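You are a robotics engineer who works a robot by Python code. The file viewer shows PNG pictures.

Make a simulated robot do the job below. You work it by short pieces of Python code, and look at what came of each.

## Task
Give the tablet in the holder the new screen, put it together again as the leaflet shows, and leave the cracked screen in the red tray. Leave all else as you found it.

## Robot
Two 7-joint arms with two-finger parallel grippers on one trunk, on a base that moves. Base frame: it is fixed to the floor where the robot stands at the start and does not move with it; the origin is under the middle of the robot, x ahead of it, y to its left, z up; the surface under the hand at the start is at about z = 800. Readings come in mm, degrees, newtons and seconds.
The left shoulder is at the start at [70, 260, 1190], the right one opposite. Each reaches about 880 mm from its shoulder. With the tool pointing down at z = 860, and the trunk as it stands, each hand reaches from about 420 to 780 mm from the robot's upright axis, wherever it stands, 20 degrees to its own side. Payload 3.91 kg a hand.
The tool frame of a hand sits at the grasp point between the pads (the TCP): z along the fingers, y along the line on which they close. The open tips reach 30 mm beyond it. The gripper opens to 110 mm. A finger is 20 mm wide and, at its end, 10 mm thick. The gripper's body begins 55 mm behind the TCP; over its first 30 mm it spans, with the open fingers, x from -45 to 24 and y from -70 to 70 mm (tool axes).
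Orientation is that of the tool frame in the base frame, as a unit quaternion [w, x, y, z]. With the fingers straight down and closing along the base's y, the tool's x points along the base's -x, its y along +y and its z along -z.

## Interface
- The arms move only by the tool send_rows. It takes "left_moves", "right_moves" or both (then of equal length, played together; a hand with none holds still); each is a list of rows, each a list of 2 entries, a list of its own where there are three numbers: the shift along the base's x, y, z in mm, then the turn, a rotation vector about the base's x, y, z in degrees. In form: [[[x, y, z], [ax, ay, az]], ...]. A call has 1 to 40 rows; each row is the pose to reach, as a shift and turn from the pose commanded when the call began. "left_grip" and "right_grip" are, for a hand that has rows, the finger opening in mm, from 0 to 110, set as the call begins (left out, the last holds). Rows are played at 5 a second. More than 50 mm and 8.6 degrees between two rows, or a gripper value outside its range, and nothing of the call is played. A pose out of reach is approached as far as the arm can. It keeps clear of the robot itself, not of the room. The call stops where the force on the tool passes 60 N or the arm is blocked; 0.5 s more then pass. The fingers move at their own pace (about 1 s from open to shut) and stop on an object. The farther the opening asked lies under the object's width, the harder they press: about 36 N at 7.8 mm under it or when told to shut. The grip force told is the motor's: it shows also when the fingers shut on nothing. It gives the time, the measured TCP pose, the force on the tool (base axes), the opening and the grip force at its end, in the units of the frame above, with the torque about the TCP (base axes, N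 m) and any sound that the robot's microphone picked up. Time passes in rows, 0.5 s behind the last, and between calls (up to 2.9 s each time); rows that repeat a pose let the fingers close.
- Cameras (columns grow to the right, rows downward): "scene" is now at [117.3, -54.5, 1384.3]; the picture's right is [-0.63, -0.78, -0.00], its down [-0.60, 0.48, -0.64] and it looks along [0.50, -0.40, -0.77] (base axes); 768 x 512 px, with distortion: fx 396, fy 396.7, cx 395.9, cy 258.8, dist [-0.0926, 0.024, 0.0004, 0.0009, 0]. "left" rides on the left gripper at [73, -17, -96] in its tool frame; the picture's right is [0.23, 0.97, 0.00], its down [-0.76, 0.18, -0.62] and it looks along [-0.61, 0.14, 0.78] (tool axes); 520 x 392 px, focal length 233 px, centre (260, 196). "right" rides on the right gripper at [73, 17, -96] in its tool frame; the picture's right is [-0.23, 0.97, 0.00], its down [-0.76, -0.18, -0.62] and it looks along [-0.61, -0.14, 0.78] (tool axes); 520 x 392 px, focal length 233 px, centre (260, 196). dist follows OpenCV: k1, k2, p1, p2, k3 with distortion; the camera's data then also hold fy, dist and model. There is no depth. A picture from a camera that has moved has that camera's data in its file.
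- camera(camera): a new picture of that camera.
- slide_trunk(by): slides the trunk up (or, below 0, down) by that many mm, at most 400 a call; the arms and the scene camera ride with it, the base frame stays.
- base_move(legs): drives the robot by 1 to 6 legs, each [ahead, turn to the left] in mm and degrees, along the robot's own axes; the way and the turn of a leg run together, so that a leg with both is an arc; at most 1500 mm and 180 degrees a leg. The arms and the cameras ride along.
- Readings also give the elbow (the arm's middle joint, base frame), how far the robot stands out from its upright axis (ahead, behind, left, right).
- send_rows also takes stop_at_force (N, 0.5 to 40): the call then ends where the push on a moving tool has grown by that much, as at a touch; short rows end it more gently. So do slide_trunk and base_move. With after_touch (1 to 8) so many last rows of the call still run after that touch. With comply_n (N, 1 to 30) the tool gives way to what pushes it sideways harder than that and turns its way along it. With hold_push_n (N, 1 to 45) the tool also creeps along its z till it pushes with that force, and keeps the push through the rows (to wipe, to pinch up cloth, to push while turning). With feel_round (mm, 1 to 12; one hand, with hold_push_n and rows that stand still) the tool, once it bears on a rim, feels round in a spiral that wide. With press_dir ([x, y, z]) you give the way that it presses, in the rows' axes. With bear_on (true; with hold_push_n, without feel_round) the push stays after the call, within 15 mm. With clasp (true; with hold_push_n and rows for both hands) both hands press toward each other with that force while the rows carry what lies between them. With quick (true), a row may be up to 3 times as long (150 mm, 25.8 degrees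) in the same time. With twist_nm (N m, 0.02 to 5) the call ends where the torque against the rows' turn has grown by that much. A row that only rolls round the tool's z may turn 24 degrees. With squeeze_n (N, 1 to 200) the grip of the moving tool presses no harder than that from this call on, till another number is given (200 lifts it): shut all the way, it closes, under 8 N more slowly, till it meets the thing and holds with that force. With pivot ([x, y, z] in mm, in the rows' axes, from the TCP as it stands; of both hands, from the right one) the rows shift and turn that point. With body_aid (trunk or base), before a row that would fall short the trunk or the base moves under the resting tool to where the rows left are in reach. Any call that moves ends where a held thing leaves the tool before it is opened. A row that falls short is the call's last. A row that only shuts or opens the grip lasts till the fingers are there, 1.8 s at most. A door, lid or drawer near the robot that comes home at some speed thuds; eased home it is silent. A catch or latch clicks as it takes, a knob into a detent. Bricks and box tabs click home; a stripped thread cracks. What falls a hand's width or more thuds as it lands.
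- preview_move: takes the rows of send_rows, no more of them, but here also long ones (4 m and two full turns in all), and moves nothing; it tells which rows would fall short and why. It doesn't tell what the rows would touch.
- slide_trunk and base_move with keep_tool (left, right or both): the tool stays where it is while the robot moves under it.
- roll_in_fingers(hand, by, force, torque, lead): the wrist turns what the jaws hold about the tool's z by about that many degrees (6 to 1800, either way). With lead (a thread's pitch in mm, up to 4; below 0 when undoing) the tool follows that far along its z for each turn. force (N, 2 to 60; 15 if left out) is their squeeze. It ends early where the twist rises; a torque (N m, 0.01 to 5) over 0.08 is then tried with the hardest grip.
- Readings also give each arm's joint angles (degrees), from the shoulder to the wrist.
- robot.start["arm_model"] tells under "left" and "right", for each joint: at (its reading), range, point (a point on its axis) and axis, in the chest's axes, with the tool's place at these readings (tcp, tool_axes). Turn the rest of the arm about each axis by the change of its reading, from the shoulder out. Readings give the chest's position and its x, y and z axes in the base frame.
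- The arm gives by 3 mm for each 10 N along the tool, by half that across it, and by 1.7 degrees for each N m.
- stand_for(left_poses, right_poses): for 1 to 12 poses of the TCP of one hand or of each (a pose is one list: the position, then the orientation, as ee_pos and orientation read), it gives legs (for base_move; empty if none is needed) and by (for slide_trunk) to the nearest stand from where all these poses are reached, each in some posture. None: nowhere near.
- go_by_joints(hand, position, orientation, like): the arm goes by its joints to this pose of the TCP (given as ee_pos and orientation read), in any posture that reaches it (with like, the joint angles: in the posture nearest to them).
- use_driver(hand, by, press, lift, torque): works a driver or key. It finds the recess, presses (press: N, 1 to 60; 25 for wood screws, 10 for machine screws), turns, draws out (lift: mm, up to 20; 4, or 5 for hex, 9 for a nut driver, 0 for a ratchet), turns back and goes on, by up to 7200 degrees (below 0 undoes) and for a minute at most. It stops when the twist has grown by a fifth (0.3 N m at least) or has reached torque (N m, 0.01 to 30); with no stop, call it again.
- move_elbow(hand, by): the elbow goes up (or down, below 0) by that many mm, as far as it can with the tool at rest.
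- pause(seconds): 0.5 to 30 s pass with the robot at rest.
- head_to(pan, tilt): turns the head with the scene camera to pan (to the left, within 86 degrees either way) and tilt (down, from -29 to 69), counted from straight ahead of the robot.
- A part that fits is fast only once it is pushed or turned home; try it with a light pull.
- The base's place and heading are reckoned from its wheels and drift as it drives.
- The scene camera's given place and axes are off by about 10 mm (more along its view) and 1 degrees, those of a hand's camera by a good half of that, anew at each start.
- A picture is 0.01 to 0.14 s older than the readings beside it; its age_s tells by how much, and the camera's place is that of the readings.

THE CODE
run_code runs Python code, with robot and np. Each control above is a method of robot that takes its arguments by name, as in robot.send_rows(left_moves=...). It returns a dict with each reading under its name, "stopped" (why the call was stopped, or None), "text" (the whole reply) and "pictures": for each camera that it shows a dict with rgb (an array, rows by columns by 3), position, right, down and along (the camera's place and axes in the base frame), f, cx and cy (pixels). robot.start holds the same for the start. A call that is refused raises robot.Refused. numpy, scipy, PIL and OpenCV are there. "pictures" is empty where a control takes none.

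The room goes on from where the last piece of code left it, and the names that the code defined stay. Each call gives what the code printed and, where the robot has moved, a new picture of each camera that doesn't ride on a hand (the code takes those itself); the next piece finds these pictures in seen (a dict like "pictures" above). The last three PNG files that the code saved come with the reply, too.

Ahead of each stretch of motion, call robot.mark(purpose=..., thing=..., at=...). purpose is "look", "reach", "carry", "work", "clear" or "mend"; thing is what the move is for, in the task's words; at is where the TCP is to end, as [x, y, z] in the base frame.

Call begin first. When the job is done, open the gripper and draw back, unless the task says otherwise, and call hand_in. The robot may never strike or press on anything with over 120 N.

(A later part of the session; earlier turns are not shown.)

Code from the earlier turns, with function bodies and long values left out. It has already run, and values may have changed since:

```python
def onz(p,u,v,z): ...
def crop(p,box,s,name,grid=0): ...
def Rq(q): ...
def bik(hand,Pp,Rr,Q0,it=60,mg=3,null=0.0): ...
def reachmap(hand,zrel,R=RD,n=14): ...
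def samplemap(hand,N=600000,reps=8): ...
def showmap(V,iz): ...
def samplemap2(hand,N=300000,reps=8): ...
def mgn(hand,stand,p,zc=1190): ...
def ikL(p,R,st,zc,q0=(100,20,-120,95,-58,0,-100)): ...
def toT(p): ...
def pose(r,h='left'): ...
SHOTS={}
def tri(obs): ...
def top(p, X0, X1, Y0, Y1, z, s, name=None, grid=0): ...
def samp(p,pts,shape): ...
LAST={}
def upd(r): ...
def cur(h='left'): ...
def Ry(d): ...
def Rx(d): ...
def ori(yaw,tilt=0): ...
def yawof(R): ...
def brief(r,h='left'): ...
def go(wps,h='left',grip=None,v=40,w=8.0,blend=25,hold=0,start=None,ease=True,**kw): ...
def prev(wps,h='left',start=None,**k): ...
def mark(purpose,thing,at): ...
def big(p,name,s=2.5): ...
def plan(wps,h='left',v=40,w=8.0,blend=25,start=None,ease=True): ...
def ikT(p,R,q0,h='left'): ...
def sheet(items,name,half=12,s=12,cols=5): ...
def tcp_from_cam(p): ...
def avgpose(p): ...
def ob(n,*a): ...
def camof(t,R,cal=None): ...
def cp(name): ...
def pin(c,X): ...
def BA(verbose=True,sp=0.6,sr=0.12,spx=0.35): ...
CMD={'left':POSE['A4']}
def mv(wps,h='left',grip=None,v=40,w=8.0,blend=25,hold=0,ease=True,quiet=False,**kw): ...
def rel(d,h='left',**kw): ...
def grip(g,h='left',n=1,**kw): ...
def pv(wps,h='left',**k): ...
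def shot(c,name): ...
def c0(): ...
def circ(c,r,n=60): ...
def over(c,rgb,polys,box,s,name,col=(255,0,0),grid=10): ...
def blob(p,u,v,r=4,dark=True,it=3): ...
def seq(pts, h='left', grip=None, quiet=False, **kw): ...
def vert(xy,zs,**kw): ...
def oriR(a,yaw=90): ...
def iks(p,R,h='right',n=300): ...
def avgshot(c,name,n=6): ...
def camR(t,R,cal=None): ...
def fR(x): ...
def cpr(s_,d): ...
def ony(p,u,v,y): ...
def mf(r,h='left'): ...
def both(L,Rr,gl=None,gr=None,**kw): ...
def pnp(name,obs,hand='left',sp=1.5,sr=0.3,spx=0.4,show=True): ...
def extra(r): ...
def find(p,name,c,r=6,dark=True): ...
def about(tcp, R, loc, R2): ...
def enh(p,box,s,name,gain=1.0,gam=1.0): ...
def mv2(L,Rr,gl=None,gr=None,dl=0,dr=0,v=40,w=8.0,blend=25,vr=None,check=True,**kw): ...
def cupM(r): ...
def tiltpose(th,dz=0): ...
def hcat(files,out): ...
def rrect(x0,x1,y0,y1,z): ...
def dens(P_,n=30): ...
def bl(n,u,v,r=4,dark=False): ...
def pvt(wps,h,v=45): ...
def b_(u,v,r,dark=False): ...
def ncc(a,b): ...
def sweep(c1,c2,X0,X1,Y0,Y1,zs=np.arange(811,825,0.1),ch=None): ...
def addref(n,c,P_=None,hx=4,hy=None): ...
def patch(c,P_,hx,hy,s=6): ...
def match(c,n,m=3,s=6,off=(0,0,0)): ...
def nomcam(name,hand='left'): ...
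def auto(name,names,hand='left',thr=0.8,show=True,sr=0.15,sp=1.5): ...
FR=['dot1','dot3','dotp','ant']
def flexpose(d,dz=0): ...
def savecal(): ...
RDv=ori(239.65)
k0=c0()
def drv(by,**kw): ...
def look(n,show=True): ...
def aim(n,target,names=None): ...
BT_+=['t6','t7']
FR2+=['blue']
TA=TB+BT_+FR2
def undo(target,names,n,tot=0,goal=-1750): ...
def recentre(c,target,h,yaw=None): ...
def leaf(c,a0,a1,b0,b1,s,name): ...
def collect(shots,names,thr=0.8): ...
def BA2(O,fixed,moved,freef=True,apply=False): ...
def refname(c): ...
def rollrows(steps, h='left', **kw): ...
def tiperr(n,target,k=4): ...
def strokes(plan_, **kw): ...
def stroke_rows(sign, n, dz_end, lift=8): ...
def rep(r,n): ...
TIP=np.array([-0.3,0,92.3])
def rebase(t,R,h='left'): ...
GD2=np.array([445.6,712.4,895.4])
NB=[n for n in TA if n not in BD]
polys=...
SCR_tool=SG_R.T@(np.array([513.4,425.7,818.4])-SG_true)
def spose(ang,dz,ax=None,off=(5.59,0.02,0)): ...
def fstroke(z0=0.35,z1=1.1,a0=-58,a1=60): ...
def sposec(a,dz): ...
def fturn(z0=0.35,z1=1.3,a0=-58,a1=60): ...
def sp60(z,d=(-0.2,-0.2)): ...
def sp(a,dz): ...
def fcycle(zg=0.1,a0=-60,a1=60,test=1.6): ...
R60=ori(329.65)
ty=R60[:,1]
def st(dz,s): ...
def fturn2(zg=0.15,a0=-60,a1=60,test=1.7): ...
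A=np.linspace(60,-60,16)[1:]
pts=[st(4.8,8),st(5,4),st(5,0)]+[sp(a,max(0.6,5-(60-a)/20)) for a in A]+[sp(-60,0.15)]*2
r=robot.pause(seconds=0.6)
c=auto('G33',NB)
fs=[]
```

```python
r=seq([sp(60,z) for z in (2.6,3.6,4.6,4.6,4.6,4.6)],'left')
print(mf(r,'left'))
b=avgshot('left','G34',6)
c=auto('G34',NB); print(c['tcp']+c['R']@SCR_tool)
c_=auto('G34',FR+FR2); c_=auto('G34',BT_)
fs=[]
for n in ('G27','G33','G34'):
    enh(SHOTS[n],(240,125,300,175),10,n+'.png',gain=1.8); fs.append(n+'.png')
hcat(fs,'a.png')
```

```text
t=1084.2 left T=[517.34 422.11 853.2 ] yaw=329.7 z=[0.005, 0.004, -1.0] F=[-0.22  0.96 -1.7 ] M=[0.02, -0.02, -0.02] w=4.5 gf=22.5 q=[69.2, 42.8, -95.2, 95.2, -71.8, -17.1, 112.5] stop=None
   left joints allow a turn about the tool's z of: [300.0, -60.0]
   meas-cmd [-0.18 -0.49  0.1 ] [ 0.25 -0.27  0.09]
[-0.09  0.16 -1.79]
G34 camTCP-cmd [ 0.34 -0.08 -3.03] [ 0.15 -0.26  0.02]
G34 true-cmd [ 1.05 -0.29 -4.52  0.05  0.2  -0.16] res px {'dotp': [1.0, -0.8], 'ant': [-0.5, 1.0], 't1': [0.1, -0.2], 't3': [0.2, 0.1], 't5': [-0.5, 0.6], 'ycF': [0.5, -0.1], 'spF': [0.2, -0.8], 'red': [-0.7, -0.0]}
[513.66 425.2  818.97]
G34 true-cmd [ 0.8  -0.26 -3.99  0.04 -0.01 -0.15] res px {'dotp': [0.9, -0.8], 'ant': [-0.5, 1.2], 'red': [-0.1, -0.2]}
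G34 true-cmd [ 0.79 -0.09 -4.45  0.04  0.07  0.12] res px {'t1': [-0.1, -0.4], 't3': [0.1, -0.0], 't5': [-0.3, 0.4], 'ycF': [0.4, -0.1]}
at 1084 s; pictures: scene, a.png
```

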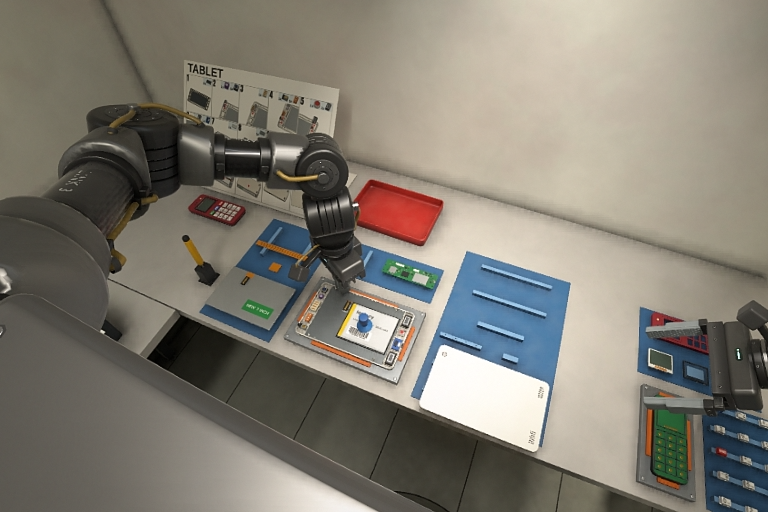

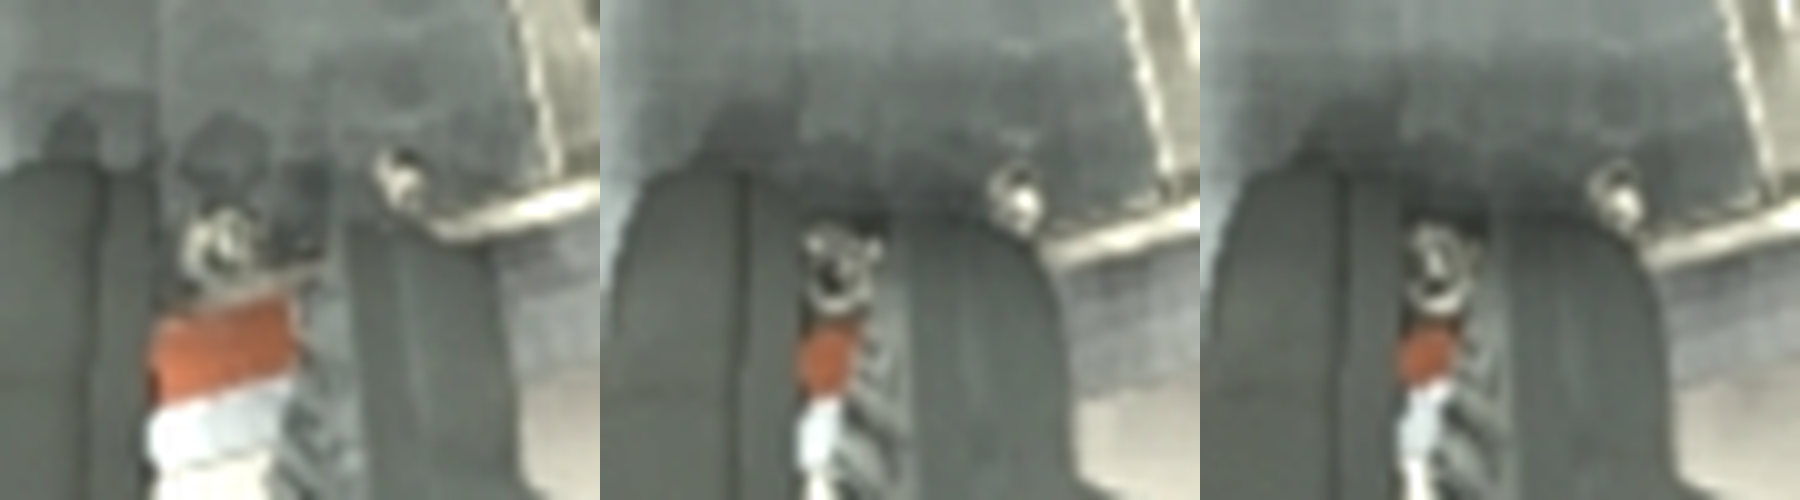

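```python
import linecache
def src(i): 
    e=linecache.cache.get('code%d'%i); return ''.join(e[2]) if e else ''
ids=[i for i in range(100,176) if any(k in src(i) for k in ('strokes(','drv(','GD','use_driver','rollrows('))]
print(ids)
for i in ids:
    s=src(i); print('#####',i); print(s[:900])
```

```text
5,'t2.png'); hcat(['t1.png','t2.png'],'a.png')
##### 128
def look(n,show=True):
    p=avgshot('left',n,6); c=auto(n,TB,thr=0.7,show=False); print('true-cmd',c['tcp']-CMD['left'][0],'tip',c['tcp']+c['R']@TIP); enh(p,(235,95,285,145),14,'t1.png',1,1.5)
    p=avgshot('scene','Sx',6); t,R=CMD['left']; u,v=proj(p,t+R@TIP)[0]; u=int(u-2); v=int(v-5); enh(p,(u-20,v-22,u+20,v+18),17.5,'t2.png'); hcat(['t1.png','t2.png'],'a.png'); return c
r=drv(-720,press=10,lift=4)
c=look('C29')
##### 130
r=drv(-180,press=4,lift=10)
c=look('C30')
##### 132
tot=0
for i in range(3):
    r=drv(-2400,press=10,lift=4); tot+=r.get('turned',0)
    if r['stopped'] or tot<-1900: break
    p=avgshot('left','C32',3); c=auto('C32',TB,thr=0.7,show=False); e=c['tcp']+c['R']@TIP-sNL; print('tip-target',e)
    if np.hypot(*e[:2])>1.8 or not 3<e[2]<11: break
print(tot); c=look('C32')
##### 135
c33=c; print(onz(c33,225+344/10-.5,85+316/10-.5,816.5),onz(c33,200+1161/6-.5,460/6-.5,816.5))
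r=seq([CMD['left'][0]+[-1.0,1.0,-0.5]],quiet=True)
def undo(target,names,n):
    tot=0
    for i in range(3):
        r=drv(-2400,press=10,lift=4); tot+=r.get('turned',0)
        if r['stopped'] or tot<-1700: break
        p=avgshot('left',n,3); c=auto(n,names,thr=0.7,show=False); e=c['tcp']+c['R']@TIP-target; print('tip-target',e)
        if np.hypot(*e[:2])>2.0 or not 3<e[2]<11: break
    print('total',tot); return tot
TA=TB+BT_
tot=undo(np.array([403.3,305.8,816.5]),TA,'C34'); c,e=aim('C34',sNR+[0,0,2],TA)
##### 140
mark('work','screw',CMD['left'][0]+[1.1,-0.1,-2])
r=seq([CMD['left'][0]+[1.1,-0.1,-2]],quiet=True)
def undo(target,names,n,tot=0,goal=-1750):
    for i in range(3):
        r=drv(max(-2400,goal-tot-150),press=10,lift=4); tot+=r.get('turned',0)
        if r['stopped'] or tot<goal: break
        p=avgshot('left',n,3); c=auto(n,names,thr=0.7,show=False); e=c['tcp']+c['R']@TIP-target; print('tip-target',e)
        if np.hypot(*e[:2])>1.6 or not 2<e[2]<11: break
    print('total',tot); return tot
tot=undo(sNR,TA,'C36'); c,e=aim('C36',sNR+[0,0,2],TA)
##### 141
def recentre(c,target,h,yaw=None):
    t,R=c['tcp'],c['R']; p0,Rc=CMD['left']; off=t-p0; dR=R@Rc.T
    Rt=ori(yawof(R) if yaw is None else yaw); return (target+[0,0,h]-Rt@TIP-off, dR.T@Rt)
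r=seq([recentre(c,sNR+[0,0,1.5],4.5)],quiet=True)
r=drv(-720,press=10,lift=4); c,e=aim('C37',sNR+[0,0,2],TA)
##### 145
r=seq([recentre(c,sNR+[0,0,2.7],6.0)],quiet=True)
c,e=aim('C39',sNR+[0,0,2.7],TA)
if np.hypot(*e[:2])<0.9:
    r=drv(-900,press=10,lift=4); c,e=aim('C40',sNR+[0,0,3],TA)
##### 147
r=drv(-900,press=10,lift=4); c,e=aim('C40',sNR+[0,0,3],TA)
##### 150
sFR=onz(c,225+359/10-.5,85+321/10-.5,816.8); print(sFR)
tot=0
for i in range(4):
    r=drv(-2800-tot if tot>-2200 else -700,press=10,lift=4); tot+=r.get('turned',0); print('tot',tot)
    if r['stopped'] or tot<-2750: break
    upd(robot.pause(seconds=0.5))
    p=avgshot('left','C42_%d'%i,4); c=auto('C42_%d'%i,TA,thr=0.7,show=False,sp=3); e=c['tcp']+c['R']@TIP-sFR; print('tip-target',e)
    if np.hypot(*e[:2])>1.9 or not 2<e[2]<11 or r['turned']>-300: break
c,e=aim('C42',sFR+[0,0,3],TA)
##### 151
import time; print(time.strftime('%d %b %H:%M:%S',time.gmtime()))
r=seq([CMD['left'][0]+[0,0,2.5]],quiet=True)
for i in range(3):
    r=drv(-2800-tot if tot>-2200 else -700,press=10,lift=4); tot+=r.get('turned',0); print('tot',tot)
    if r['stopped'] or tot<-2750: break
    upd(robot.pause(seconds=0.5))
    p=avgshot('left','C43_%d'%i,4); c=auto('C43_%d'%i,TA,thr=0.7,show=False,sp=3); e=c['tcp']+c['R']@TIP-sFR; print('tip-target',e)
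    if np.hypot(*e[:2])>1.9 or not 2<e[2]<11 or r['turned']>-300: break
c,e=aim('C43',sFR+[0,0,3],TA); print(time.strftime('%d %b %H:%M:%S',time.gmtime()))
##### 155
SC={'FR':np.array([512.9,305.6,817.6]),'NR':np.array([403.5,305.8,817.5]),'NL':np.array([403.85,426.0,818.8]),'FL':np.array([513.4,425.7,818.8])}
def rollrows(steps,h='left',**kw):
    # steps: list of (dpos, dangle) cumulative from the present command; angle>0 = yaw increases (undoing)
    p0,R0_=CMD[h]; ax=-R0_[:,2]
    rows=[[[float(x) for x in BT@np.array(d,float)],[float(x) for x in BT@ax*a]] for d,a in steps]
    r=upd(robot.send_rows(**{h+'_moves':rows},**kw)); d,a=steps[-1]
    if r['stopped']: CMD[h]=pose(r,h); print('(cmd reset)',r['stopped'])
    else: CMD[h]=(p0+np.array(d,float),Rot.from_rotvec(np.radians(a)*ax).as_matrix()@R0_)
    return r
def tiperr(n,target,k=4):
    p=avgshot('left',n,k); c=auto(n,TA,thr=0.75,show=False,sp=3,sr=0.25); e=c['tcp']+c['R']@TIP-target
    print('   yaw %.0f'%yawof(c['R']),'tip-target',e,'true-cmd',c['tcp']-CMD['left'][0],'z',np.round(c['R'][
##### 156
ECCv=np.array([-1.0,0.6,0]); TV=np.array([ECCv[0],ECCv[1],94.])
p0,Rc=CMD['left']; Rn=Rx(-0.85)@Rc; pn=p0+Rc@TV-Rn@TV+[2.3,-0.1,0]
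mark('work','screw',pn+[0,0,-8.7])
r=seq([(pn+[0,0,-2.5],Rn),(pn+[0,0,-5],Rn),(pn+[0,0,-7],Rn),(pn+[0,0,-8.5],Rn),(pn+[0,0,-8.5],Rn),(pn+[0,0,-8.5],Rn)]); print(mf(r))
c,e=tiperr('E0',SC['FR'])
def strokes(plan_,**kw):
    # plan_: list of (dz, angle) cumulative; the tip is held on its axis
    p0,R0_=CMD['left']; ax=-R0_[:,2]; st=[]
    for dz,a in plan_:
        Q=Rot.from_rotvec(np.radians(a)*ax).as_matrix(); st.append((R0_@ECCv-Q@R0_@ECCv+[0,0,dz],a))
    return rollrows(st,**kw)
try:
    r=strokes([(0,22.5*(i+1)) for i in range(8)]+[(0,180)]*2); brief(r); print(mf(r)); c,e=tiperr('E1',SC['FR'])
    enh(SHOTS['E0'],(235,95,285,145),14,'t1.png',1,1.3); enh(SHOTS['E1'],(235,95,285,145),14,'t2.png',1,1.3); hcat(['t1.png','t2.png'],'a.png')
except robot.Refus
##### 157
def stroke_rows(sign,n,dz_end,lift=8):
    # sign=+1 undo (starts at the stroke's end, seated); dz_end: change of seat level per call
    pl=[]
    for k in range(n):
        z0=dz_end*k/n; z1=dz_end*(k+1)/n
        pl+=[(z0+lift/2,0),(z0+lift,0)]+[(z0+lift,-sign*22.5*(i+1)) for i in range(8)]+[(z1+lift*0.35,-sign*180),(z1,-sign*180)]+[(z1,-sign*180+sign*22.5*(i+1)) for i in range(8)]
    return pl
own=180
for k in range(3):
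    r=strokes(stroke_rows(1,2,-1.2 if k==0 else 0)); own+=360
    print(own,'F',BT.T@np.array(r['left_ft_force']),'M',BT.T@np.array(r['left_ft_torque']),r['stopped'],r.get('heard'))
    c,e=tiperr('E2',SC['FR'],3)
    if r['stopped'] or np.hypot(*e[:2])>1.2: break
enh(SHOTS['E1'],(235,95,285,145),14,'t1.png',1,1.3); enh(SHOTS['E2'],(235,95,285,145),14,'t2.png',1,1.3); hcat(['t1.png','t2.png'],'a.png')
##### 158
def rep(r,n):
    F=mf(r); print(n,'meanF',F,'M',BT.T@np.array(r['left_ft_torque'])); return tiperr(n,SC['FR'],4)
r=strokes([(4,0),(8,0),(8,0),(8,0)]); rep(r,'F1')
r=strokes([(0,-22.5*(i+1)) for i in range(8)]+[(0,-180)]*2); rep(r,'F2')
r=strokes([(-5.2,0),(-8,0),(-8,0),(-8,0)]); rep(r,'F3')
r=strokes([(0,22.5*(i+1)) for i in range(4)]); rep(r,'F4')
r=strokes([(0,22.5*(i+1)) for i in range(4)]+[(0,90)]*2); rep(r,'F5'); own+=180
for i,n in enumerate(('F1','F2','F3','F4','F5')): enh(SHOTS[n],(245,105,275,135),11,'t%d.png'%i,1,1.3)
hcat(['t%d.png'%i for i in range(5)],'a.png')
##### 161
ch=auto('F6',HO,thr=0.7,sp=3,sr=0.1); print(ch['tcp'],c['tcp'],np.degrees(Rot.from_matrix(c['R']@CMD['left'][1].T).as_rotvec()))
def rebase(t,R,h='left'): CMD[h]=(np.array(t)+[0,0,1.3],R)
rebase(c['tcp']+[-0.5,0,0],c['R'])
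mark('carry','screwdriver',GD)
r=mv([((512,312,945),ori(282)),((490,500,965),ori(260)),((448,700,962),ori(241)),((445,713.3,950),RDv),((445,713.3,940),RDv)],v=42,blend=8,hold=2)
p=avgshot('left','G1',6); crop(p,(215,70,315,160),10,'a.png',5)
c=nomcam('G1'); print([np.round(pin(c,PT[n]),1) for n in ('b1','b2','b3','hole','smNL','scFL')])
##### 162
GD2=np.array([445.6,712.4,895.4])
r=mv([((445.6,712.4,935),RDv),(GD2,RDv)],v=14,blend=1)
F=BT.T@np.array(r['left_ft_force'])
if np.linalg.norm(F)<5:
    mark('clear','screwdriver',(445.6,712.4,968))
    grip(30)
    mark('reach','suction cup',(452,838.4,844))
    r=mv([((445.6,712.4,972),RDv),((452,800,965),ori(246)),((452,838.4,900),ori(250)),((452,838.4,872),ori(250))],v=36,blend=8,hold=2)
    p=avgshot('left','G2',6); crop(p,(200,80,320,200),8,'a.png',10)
at 1084 s; pictures: none, as the robot has not moved
```

```python
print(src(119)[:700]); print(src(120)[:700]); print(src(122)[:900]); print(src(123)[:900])
mark('clear','screw',sp(60,30)[0])
seq([sp(60,z) for z in (3.2,2.0,1.3,1.3)],'left',quiet=True)
seq([sp(60,1.3)]*3+[sp(60,5)],'left',grip=10,squeeze_n=200,quiet=True)
mark('reach','screwdriver',GD2)
r=mv([(sp(60,60)[0],ori(325)),((490,520,965),ori(290)),((448,700,972),ori(242)),((445.6,712.6,968),RDv)],grip=30,v=42,blend=12,hold=2)
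p=avgshot('left','G35',4); crop(p,(200,70,320,190),8,'a.png',10)
```

```text
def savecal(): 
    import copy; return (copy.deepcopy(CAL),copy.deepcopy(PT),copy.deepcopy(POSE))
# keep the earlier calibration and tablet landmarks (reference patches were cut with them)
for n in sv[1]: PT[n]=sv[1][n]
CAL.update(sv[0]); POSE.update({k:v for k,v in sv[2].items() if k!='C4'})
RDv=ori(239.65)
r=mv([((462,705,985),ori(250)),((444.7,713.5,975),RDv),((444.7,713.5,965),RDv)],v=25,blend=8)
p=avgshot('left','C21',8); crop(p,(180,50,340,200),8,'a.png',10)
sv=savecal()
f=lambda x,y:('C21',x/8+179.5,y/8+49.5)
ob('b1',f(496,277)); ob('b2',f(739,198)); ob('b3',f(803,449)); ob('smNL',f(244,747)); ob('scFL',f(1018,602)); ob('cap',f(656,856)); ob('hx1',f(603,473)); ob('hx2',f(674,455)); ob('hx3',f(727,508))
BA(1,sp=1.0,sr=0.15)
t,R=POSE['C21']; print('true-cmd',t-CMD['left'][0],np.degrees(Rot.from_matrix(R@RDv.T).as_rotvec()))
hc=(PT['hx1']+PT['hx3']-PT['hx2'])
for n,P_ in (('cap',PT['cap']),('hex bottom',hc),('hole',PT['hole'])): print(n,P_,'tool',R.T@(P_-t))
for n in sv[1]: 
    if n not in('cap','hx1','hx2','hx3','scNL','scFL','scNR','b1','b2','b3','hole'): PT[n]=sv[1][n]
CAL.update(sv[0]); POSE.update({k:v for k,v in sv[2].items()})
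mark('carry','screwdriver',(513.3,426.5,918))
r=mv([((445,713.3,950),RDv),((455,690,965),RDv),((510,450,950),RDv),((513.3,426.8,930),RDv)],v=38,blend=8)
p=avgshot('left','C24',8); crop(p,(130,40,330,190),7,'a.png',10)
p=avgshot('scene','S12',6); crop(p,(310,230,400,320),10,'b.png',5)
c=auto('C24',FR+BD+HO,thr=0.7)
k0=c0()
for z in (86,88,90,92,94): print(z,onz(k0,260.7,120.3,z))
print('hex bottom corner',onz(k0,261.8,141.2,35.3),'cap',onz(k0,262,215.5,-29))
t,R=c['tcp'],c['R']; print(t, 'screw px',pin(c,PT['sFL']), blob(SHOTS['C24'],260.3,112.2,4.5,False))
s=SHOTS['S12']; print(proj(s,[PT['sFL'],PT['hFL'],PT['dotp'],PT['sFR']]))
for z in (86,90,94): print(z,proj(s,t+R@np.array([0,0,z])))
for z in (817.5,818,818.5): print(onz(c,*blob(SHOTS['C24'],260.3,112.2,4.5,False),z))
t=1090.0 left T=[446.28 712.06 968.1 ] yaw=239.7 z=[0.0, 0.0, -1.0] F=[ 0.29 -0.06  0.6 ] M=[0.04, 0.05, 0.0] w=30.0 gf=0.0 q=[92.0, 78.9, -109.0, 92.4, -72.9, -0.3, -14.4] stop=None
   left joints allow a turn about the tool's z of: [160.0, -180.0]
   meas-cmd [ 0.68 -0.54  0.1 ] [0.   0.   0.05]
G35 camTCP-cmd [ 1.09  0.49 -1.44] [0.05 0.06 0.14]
at 1090 s; pictures: scene, a.png
```

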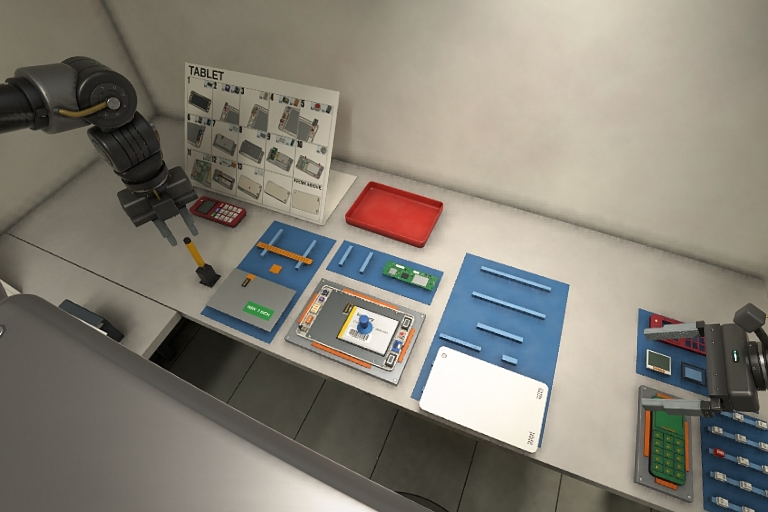

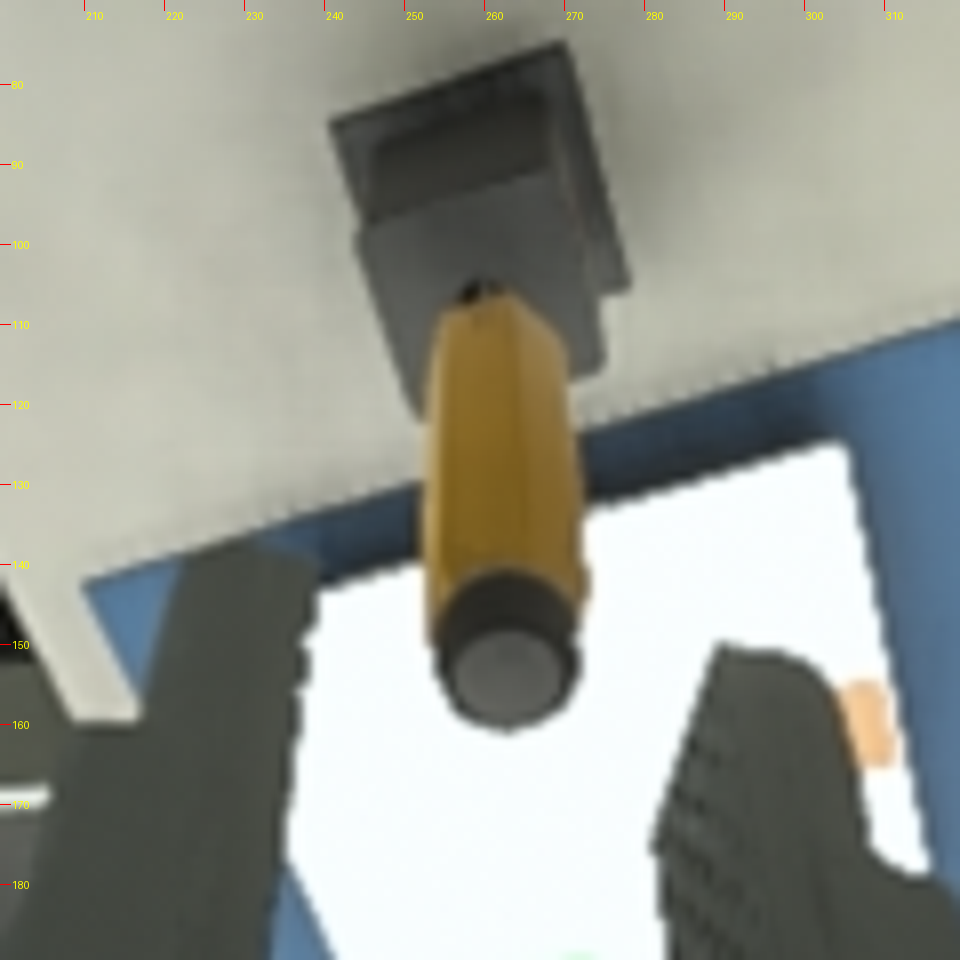

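```python
print('now cap',onz(k0,200+508/8-.5,70+672/8-.5,968-931.0),'first',onz(k0,656/8+179.5,856/8+49.5,965-931.0), SHOTS['C21']['cmd'][0] if isinstance(SHOTS['C21']['cmd'],tuple) else SHOTS['C21']['cmd'])
crop(SHOTS['C21'],(200,70,320,190),8,'b.png',10)
crop(SHOTS['C24'],(225,100,300,230),8,'c.png',10)
```

```text
now cap [-0.58  1.5  37.  ] first [-1.37  0.63 34.  ] [444.7 713.5 965. ]
at 1090 s; pictures: b.png, c.png
```

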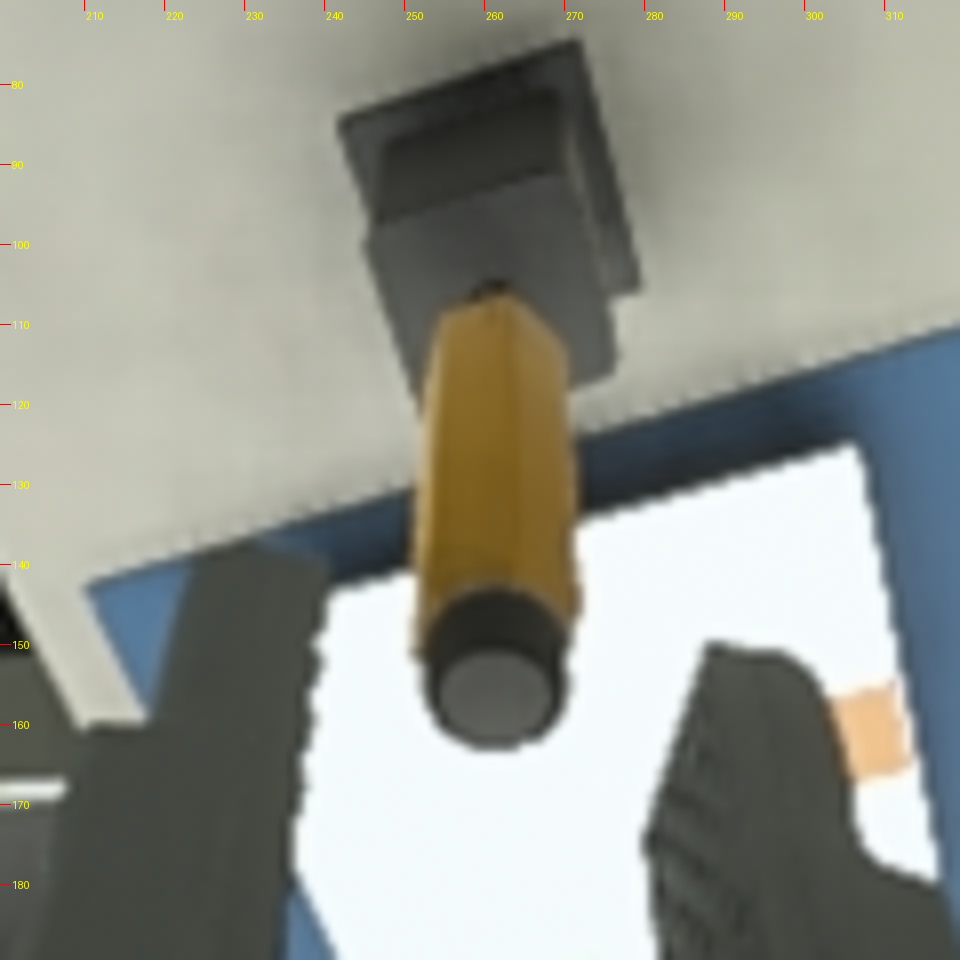

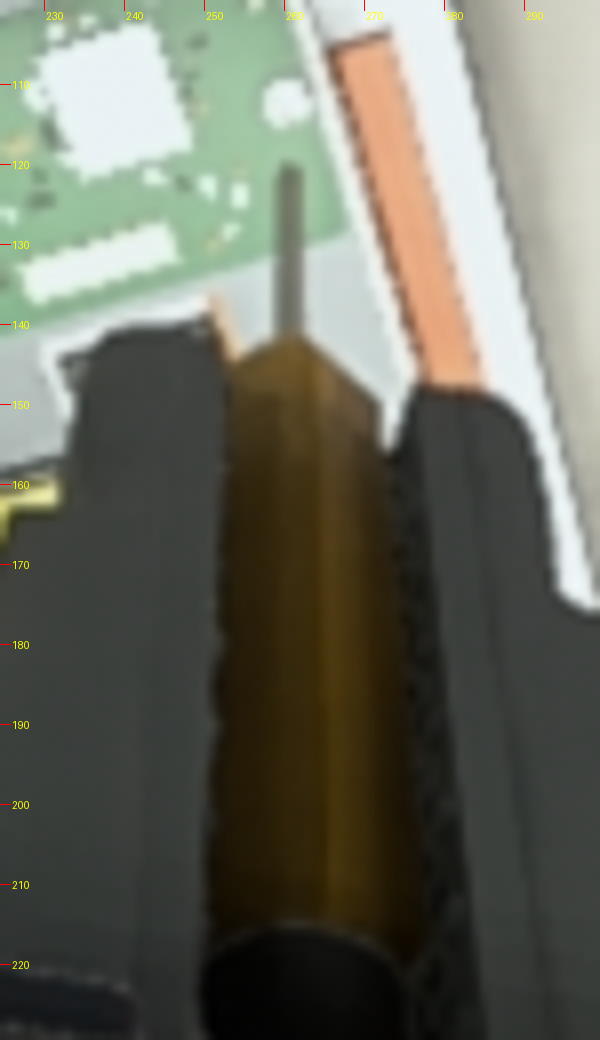

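```python
GD3=np.array([445.3,713.3,895.0])
r=mv([(GD3,RDv)],v=25,hold=1,quiet=True)
r=grip(0,squeeze_n=200)
p=avgshot('left','G36',3); crop(p,(225,100,300,230),8,'t1.png',10); crop(SHOTS['C23'],(225,100,300,230),8,'t2.png',10); hcat(['t1.png','t2.png'],'a.png')
```

```text
t=1092.0 left T=[445.71 712.78 895.4 ] yaw=239.8 z=[0.0, 0.0, -1.0] F=[-0.35  0.27 -0.6 ] M=[0.03, -0.05, -0.02] w=13.3 gf=36.2 q=[81.1, 75.0, -111.4, 87.1, -59.9, -0.8, -15.5] stop=None
   left joints allow a turn about the tool's z of: [160.0, -190.0]
G36 camTCP-cmd [ 0.3  -1.17 -2.37] [0.06 0.03 0.04]
at 1092 s; pictures: scene, a.png
```

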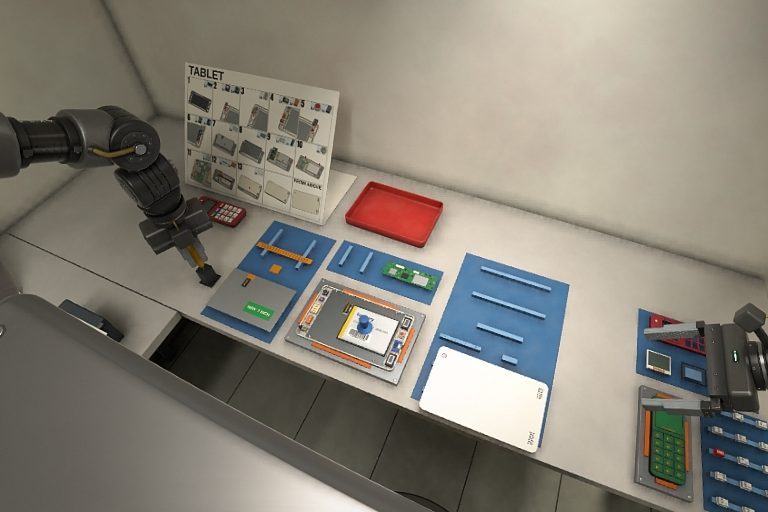

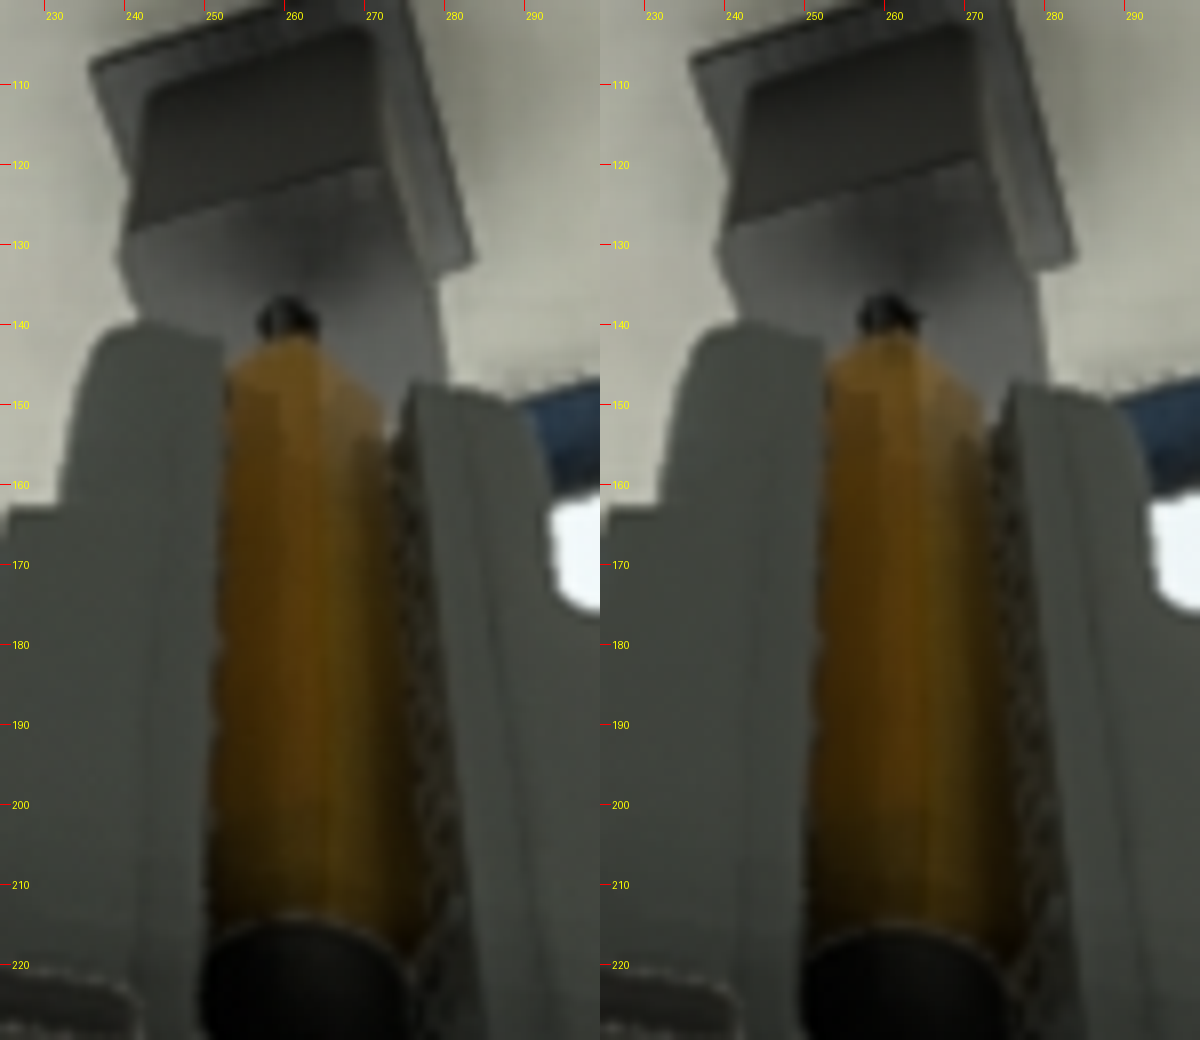

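```python
mark('carry','screwdriver',(513,426,920))
W=[((445.3,713.3,950),RDv),((455,690,965),ori(232)),((490,540,955),ori(165)),((511,435,940),ori(112)),((512.3,425.7,920),ori(105))]
print(pvt(W,'left'))
r=mv(W,v=38,blend=8,hold=3)
def terr(n,target,k=4,names=None):
    p=avgshot('left',n,k); c=auto(n,names or NB,thr=0.75,show=True,sp=3,sr=0.2); tip=c['tcp']+c['R']@TIP; e=tip-target
    print('   yaw %.0f'%yawof(c['R']),'tip-target',e,'z',np.round(c['R'][:,2]*1000,0),'q7',LAST['left_joint angles'][6],'chest',LAST['chest position'][2])
    over(c,p['rgb'],[circ(target,2.5),circ(tip*[1,1,0]+[0,0,target[2]],0.2)],(240,95,280,135),20,'a.png',grid=5); return c,e
TFL=np.array([513.4,425.7,821.0])
c,e=terr('H0',TFL)
```

```text
every row is in reach
t=1096.5 left T=[511.32 426.68 919.9 ] yaw=105.2 z=[-0.004, 0.002, -1.0] F=[-0.22 -0.06 -0.3 ] M=[-0.02, -0.04, -0.01] w=13.2 gf=35.7 q=[83.9, 44.4, -107.3, 104.5, -70.2, -9.3, -103.3] stop=None
   left joints allow a turn about the tool's z of: [70.0, -270.0]
   meas-cmd [-0.98  0.98 -0.1 ] [0.11 0.23 0.19]
H0 camTCP-cmd [-0.45  0.73 -2.83] [0.01 0.26 0.22]
H0 true-cmd [ 0.15 -0.17  0.44  0.19  0.    0.  ] res px {'dot1': [0.0, 0.3], 'dot3': [0.2, 0.2], 't1': [-0.0, -0.0], 't3': [-0.1, -0.4], 't5': [-0.1, -0.0], 'ycF': [0.6, 0.0], 'ycN': [-0.6, 0.0]}
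   yaw 105 tip-target [-1.03  0.43  7.14] z [   -0.     3. -1000.] q7 -103.3 chest 1311.2
at 1097 s; pictures: scene, a.png
```

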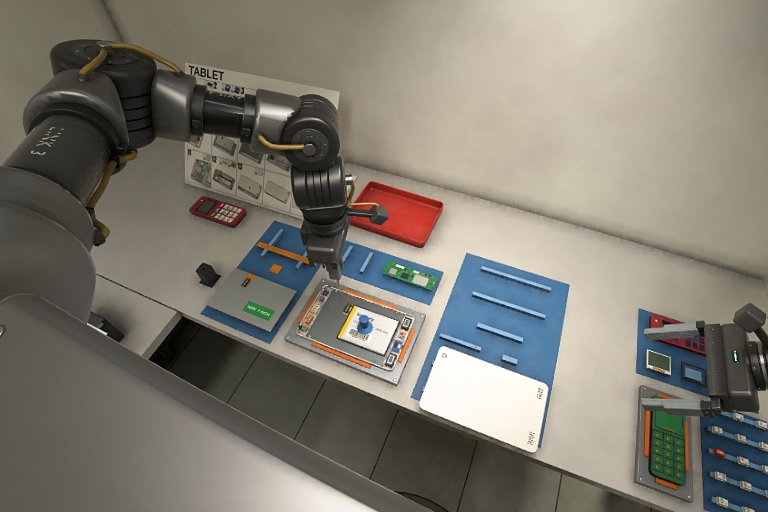

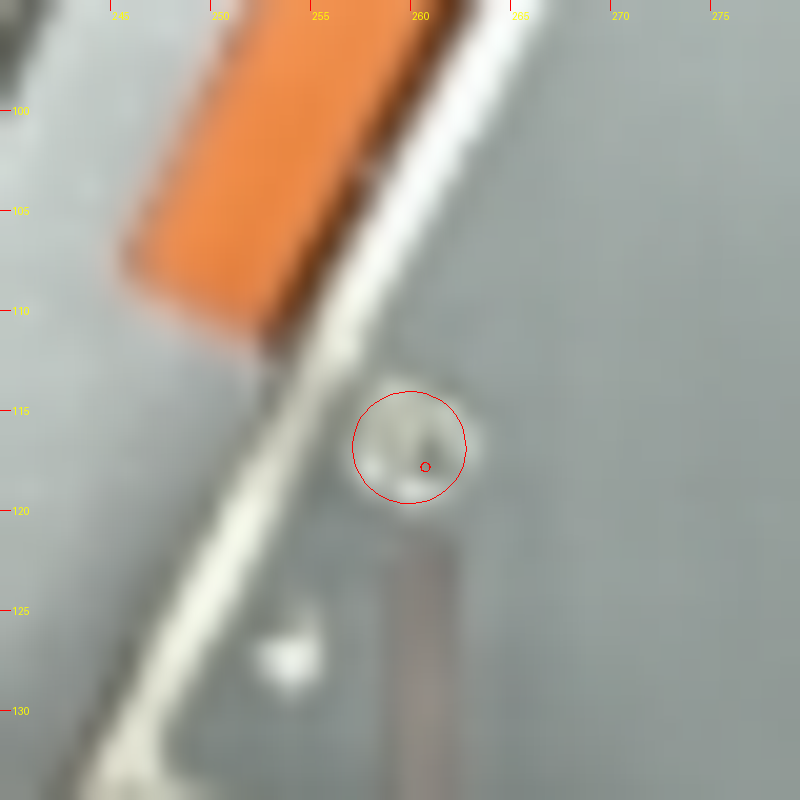

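```python
p0,Rc=CMD['left']; pn=p0+[0.9,-0.4,0]
mark('mend','screw',pn+[0,0,-9.5])
r=seq([(pn+[0,0,z],Rc) for z in (-2.5,-5,-7,-8.5,-9.5,-9.5,-9.5,-9.5)]); print(mf(r))
c,e=terr('H1',TFL)
```

```text
t=1098.2 left T=[514.38 424.13 913.  ] yaw=105.3 z=[-0.008, -0.0, -1.0] F=[-0.73 -0.06  3.9 ] M=[0.03, 0.12, -0.02] w=13.2 gf=36.0 q=[83.0, 43.9, -107.4, 103.2, -69.5, -9.6, -104.1] stop=None
   left joints allow a turn about the tool's z of: [70.0, -280.0]
   meas-cmd [ 1.18 -1.17  2.5 ] [-0.01  0.46  0.3 ]
[-0.94  0.11  4.59]
H1 camTCP-cmd [ 1.66  0.1  -0.58] [-0.02  0.39  0.26]
H1 true-cmd [ 0.8  -1.19  3.01  0.34  0.01  0.07] res px {'dot1': [0.1, 0.3], 'dot3': [0.2, 0.6], 't1': [0.0, 0.1], 't3': [-0.1, -0.4], 't5': [-0.2, -0.2], 'ycF': [0.5, -0.0], 'ycN': [-0.5, -0.0]}
   yaw 105 tip-target [ 0.51 -0.75  0.21] z [   -0.     6. -1000.] q7 -104.1 chest 1309.2
at 1098 s; pictures: scene, a.png
```

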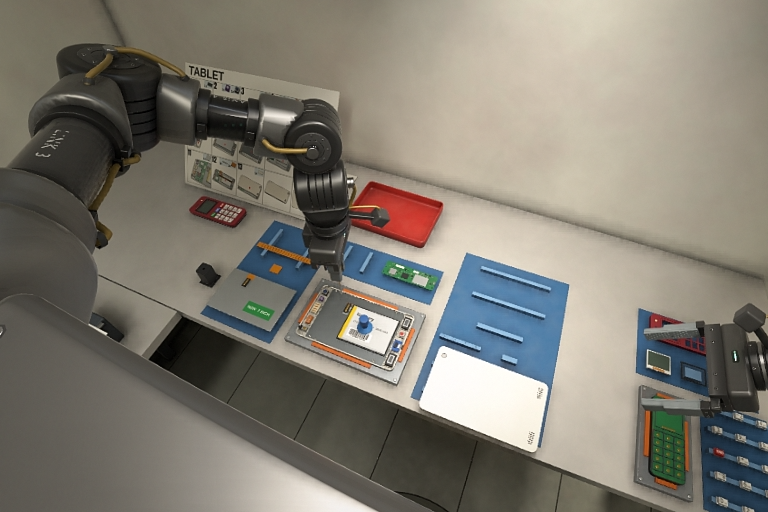

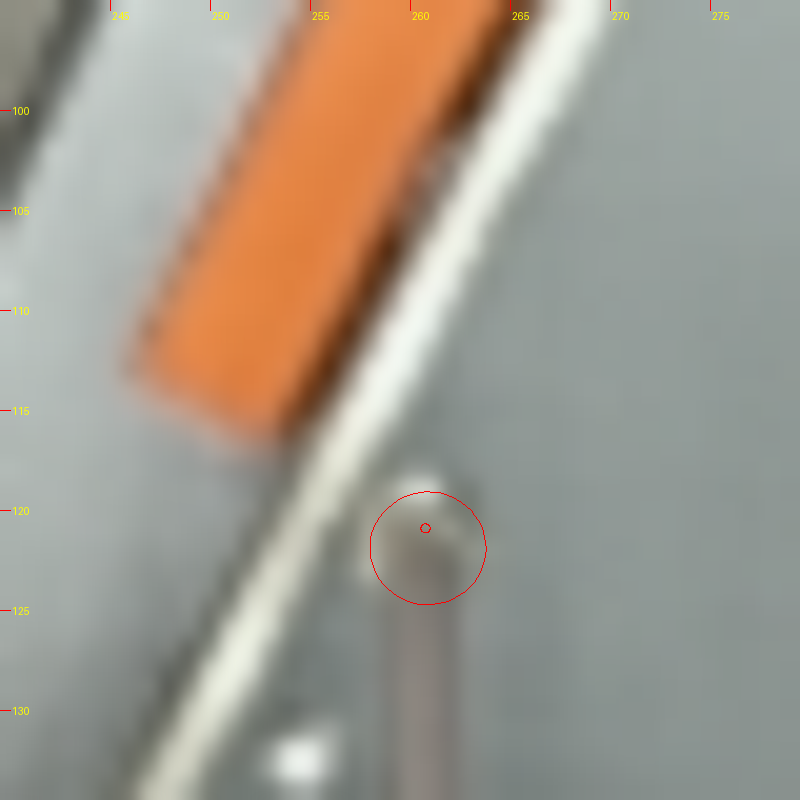

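```python
p0,Rc=CMD['left']
seq([(p0+[-0.3,0.4,-1.0],Rc)],quiet=True)
r=strokes([(0,22.5*(i+1)) for i in range(8)]+[(0,180)]*4); brief(r); print(mf(r))
c,e=terr('H2',TFL)
```

```text
t=1101.1 left T=[511.81 427.09 911.6 ] yaw=285.0 z=[0.006, -0.002, -1.0] F=[-0.37 -0.84  4.8 ] M=[-0.03, 0.04, -0.03] w=13.2 gf=35.7 q=[79.6, 45.4, -101.8, 103.8, -72.6, -11.9, 74.9] stop=None
   left joints allow a turn about the tool's z of: [250.0, -100.0]
[-0.02 -1.06  5.01]
H2 camTCP-cmd [ 1.54 -1.21  1.35] [-0.02 -0.37 -0.07]
H2 true-cmd [ 2.22 -0.75  2.14 -0.06 -0.1  -0.34] res px {'dot1': [0.2, -0.3], 'dot3': [0.4, -0.5], 'dotp': [-0.2, -0.1], 'ant': [-0.2, 1.0], 't1': [-0.1, 0.1], 't3': [-0.1, 0.2], 't5': [-0.1, 0.3], 'ycF': [-0.2, -0.0], 'ycN': [0.3, -0.0], 'spN': [0.1, 0.2], 'blue': [0.0, -0.4]}
   yaw 285 tip-target [ 0.27  0.49 -1.66] z [    2.    -1. -1000.] q7 74.9 chest 1308.8
at 1101 s; pictures: scene, a.png
```

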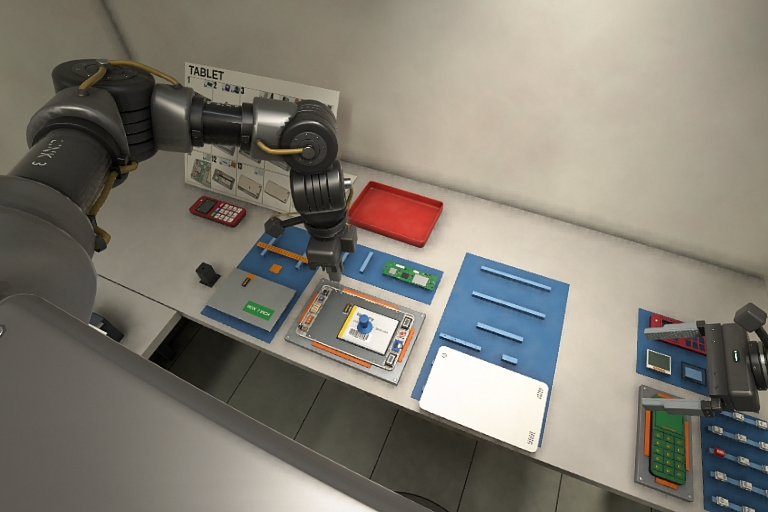

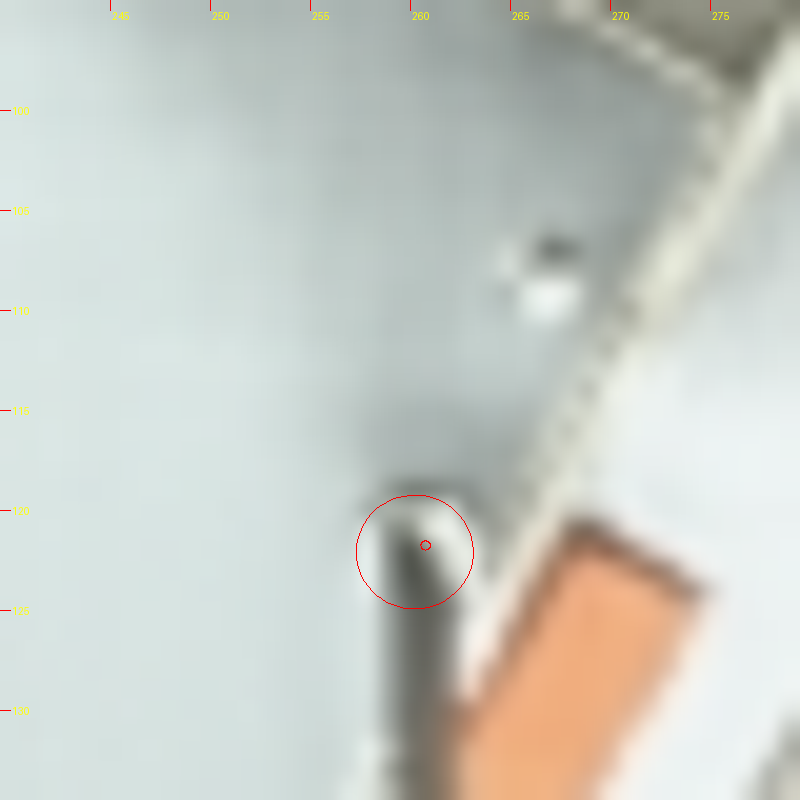

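```python
for n in ('E0','E1','E2','F3','F5'):
    cc=auto(n,TA,thr=0.75,show=False,sp=3,sr=0.25); print(n,yawof(cc['R']).round(),(cc['tcp']+cc['R']@TIP), SHOTS[n]['cmd'][0][2])
def lvl(n,target):
    r=upd(robot.pause(seconds=0.5)); F=mf(r); c,e=terr(n,target,3); print('>>>',n,'F',F,'cmd z',CMD['left'][0][2],'free level',CMD['left'][0][2]+F[2]/2.5,'tip z',e[2]+target[2]); return c,e
r=strokes(stroke_rows(1,2,-0.6)); print(r['stopped'],r.get('heard'))
c,e=lvl('H3',TFL)
```

```text
E0 105.0 [512.95 305.76 819.16] 909.990009336998
E1 285.0 [512.85 305.32 817.15] 909.9882788052399
E2 284.0 [512.96 305.77 817.58] 908.7882788052399
F3 104.0 [513.12 306.01 818.8 ] 908.790009336998
F5 284.0 [512.78 305.83 817.7 ] 908.7882788052399
None None
H3 camTCP-cmd [ 0.73 -1.11  2.59] [-0.22 -0.53  0.08]
H3 true-cmd [ 2.31 -0.59  3.58 -0.01 -0.11 -0.35] res px {'dot1': [0.5, -0.4], 'dot3': [0.6, -0.5], 'dotp': [0.2, -0.2], 'ant': [-0.2, 0.7], 't1': [-0.9, -0.0], 't3': [-0.8, 0.2], 't5': [-0.8, 0.3], 'ycF': [-0.6, -0.1], 'ycN': [0.1, 0.3], 'bcN': [0.3, 0.3], 'spN': [0.6, 0.2], 'blue': [0.1, -0.6]}
   yaw 285 tip-target [ 0.38  0.73 -0.82] z [    2.    -0. -1000.] q7 75.4 chest 1309.1
>>> H3 F [-0.49 -0.19  7.17] cmd z 908.9 free level 911.768 tip z 820.1788991453765
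at 1110 s; pictures: scene, a.png
```

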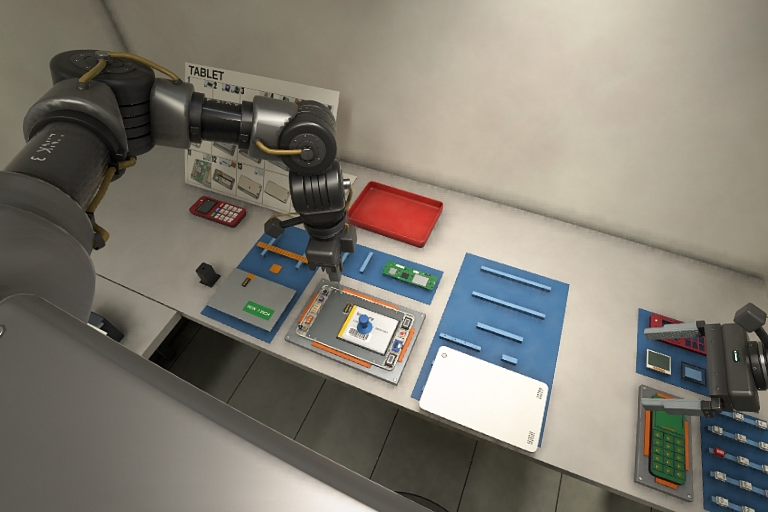

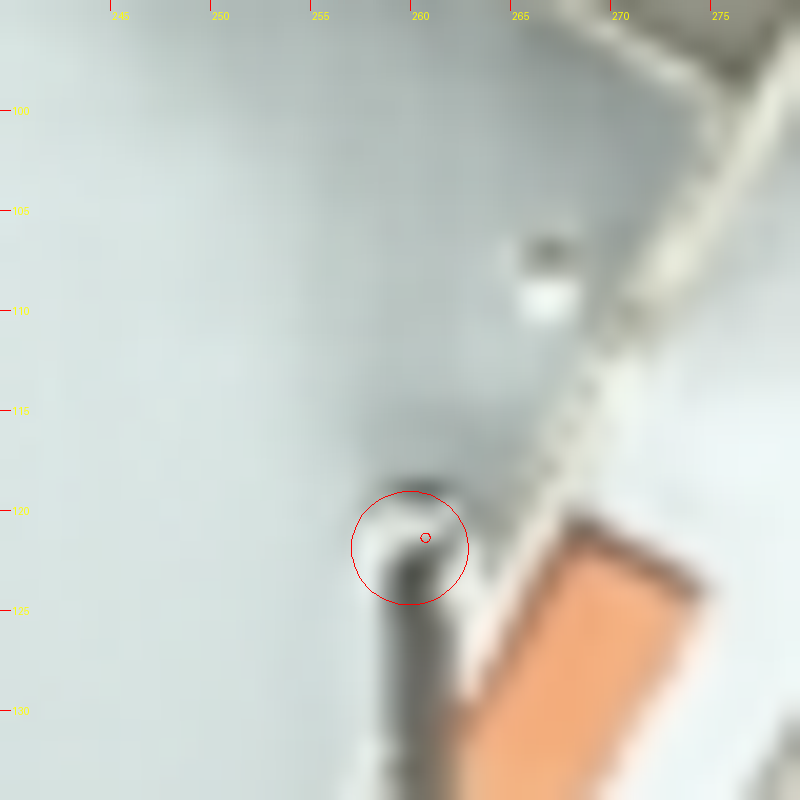

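```python
for n in ('H4','H5'):
    r=strokes(stroke_rows(1,2,0)); print(r['stopped'],r.get('heard'))
    c,e=lvl(n,TFL)
    if r['stopped'] or np.hypot(*e[:2])>1.3: break
```

```text
None None
H4 camTCP-cmd [ 1.82 -0.54  1.34] [-0.3  -0.3   0.29]
H4 true-cmd [ 1.92 -0.44  4.14  0.06 -0.15  0.09] res px {'dot1': [0.2, -0.8], 'dot3': [0.4, -0.8], 'dotp': [0.1, -0.2], 'ant': [-0.4, 1.1], 't1': [-0.5, 0.1], 't3': [-0.5, 0.1], 't5': [0.0, 0.6], 'ycF': [-0.5, -0.1], 'ycN': [0.3, 0.4], 'bcN': [0.4, 0.5], 'spN': [0.4, -0.2], 'red': [-0.4, 0.1], 'blue': [0.2, -0.7]}
   yaw 285 tip-target [ 0.06  0.99 -0.26] z [    3.     1. -1000.] q7 74.8 chest 1309.1
>>> H4 F [ 0.06 -0.35  7.63] cmd z 908.9 free level 911.952 tip z 820.7400030917355
None None
H5 camTCP-cmd [-0.72  0.19  2.16] [ 0.31 -0.18  0.36]
H5 true-cmd [-0.55  0.89  4.11  0.17 -0.19  0.65] res px {'dot1': [0.5, -0.4], 'dot3': [0.5, -0.4], 'dotp': [-0.2, -0.8], 'ant': [-0.3, 0.2], 't1': [-0.3, 0.2], 't3': [-0.3, 0.5], 't5': [-0.3, 0.7], 'ycF': [-0.7, 0.3], 'ycN': [0.0, 0.2], 'bcN': [0.4, 0.3], 'spN': [0.5, -0.2], 'blue': [0.2, -0.8]}
   yaw 286 tip-target [-2.35  2.51 -0.29] z [    3.     3. -1000.] q7 75.2 chest 1312.8
>>> H5 F [-0.9   0.59  9.41] cmd z 908.9 free level 912.664 tip z 820.7059898133512
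at 1128 s; pictures: scene, a.png
```

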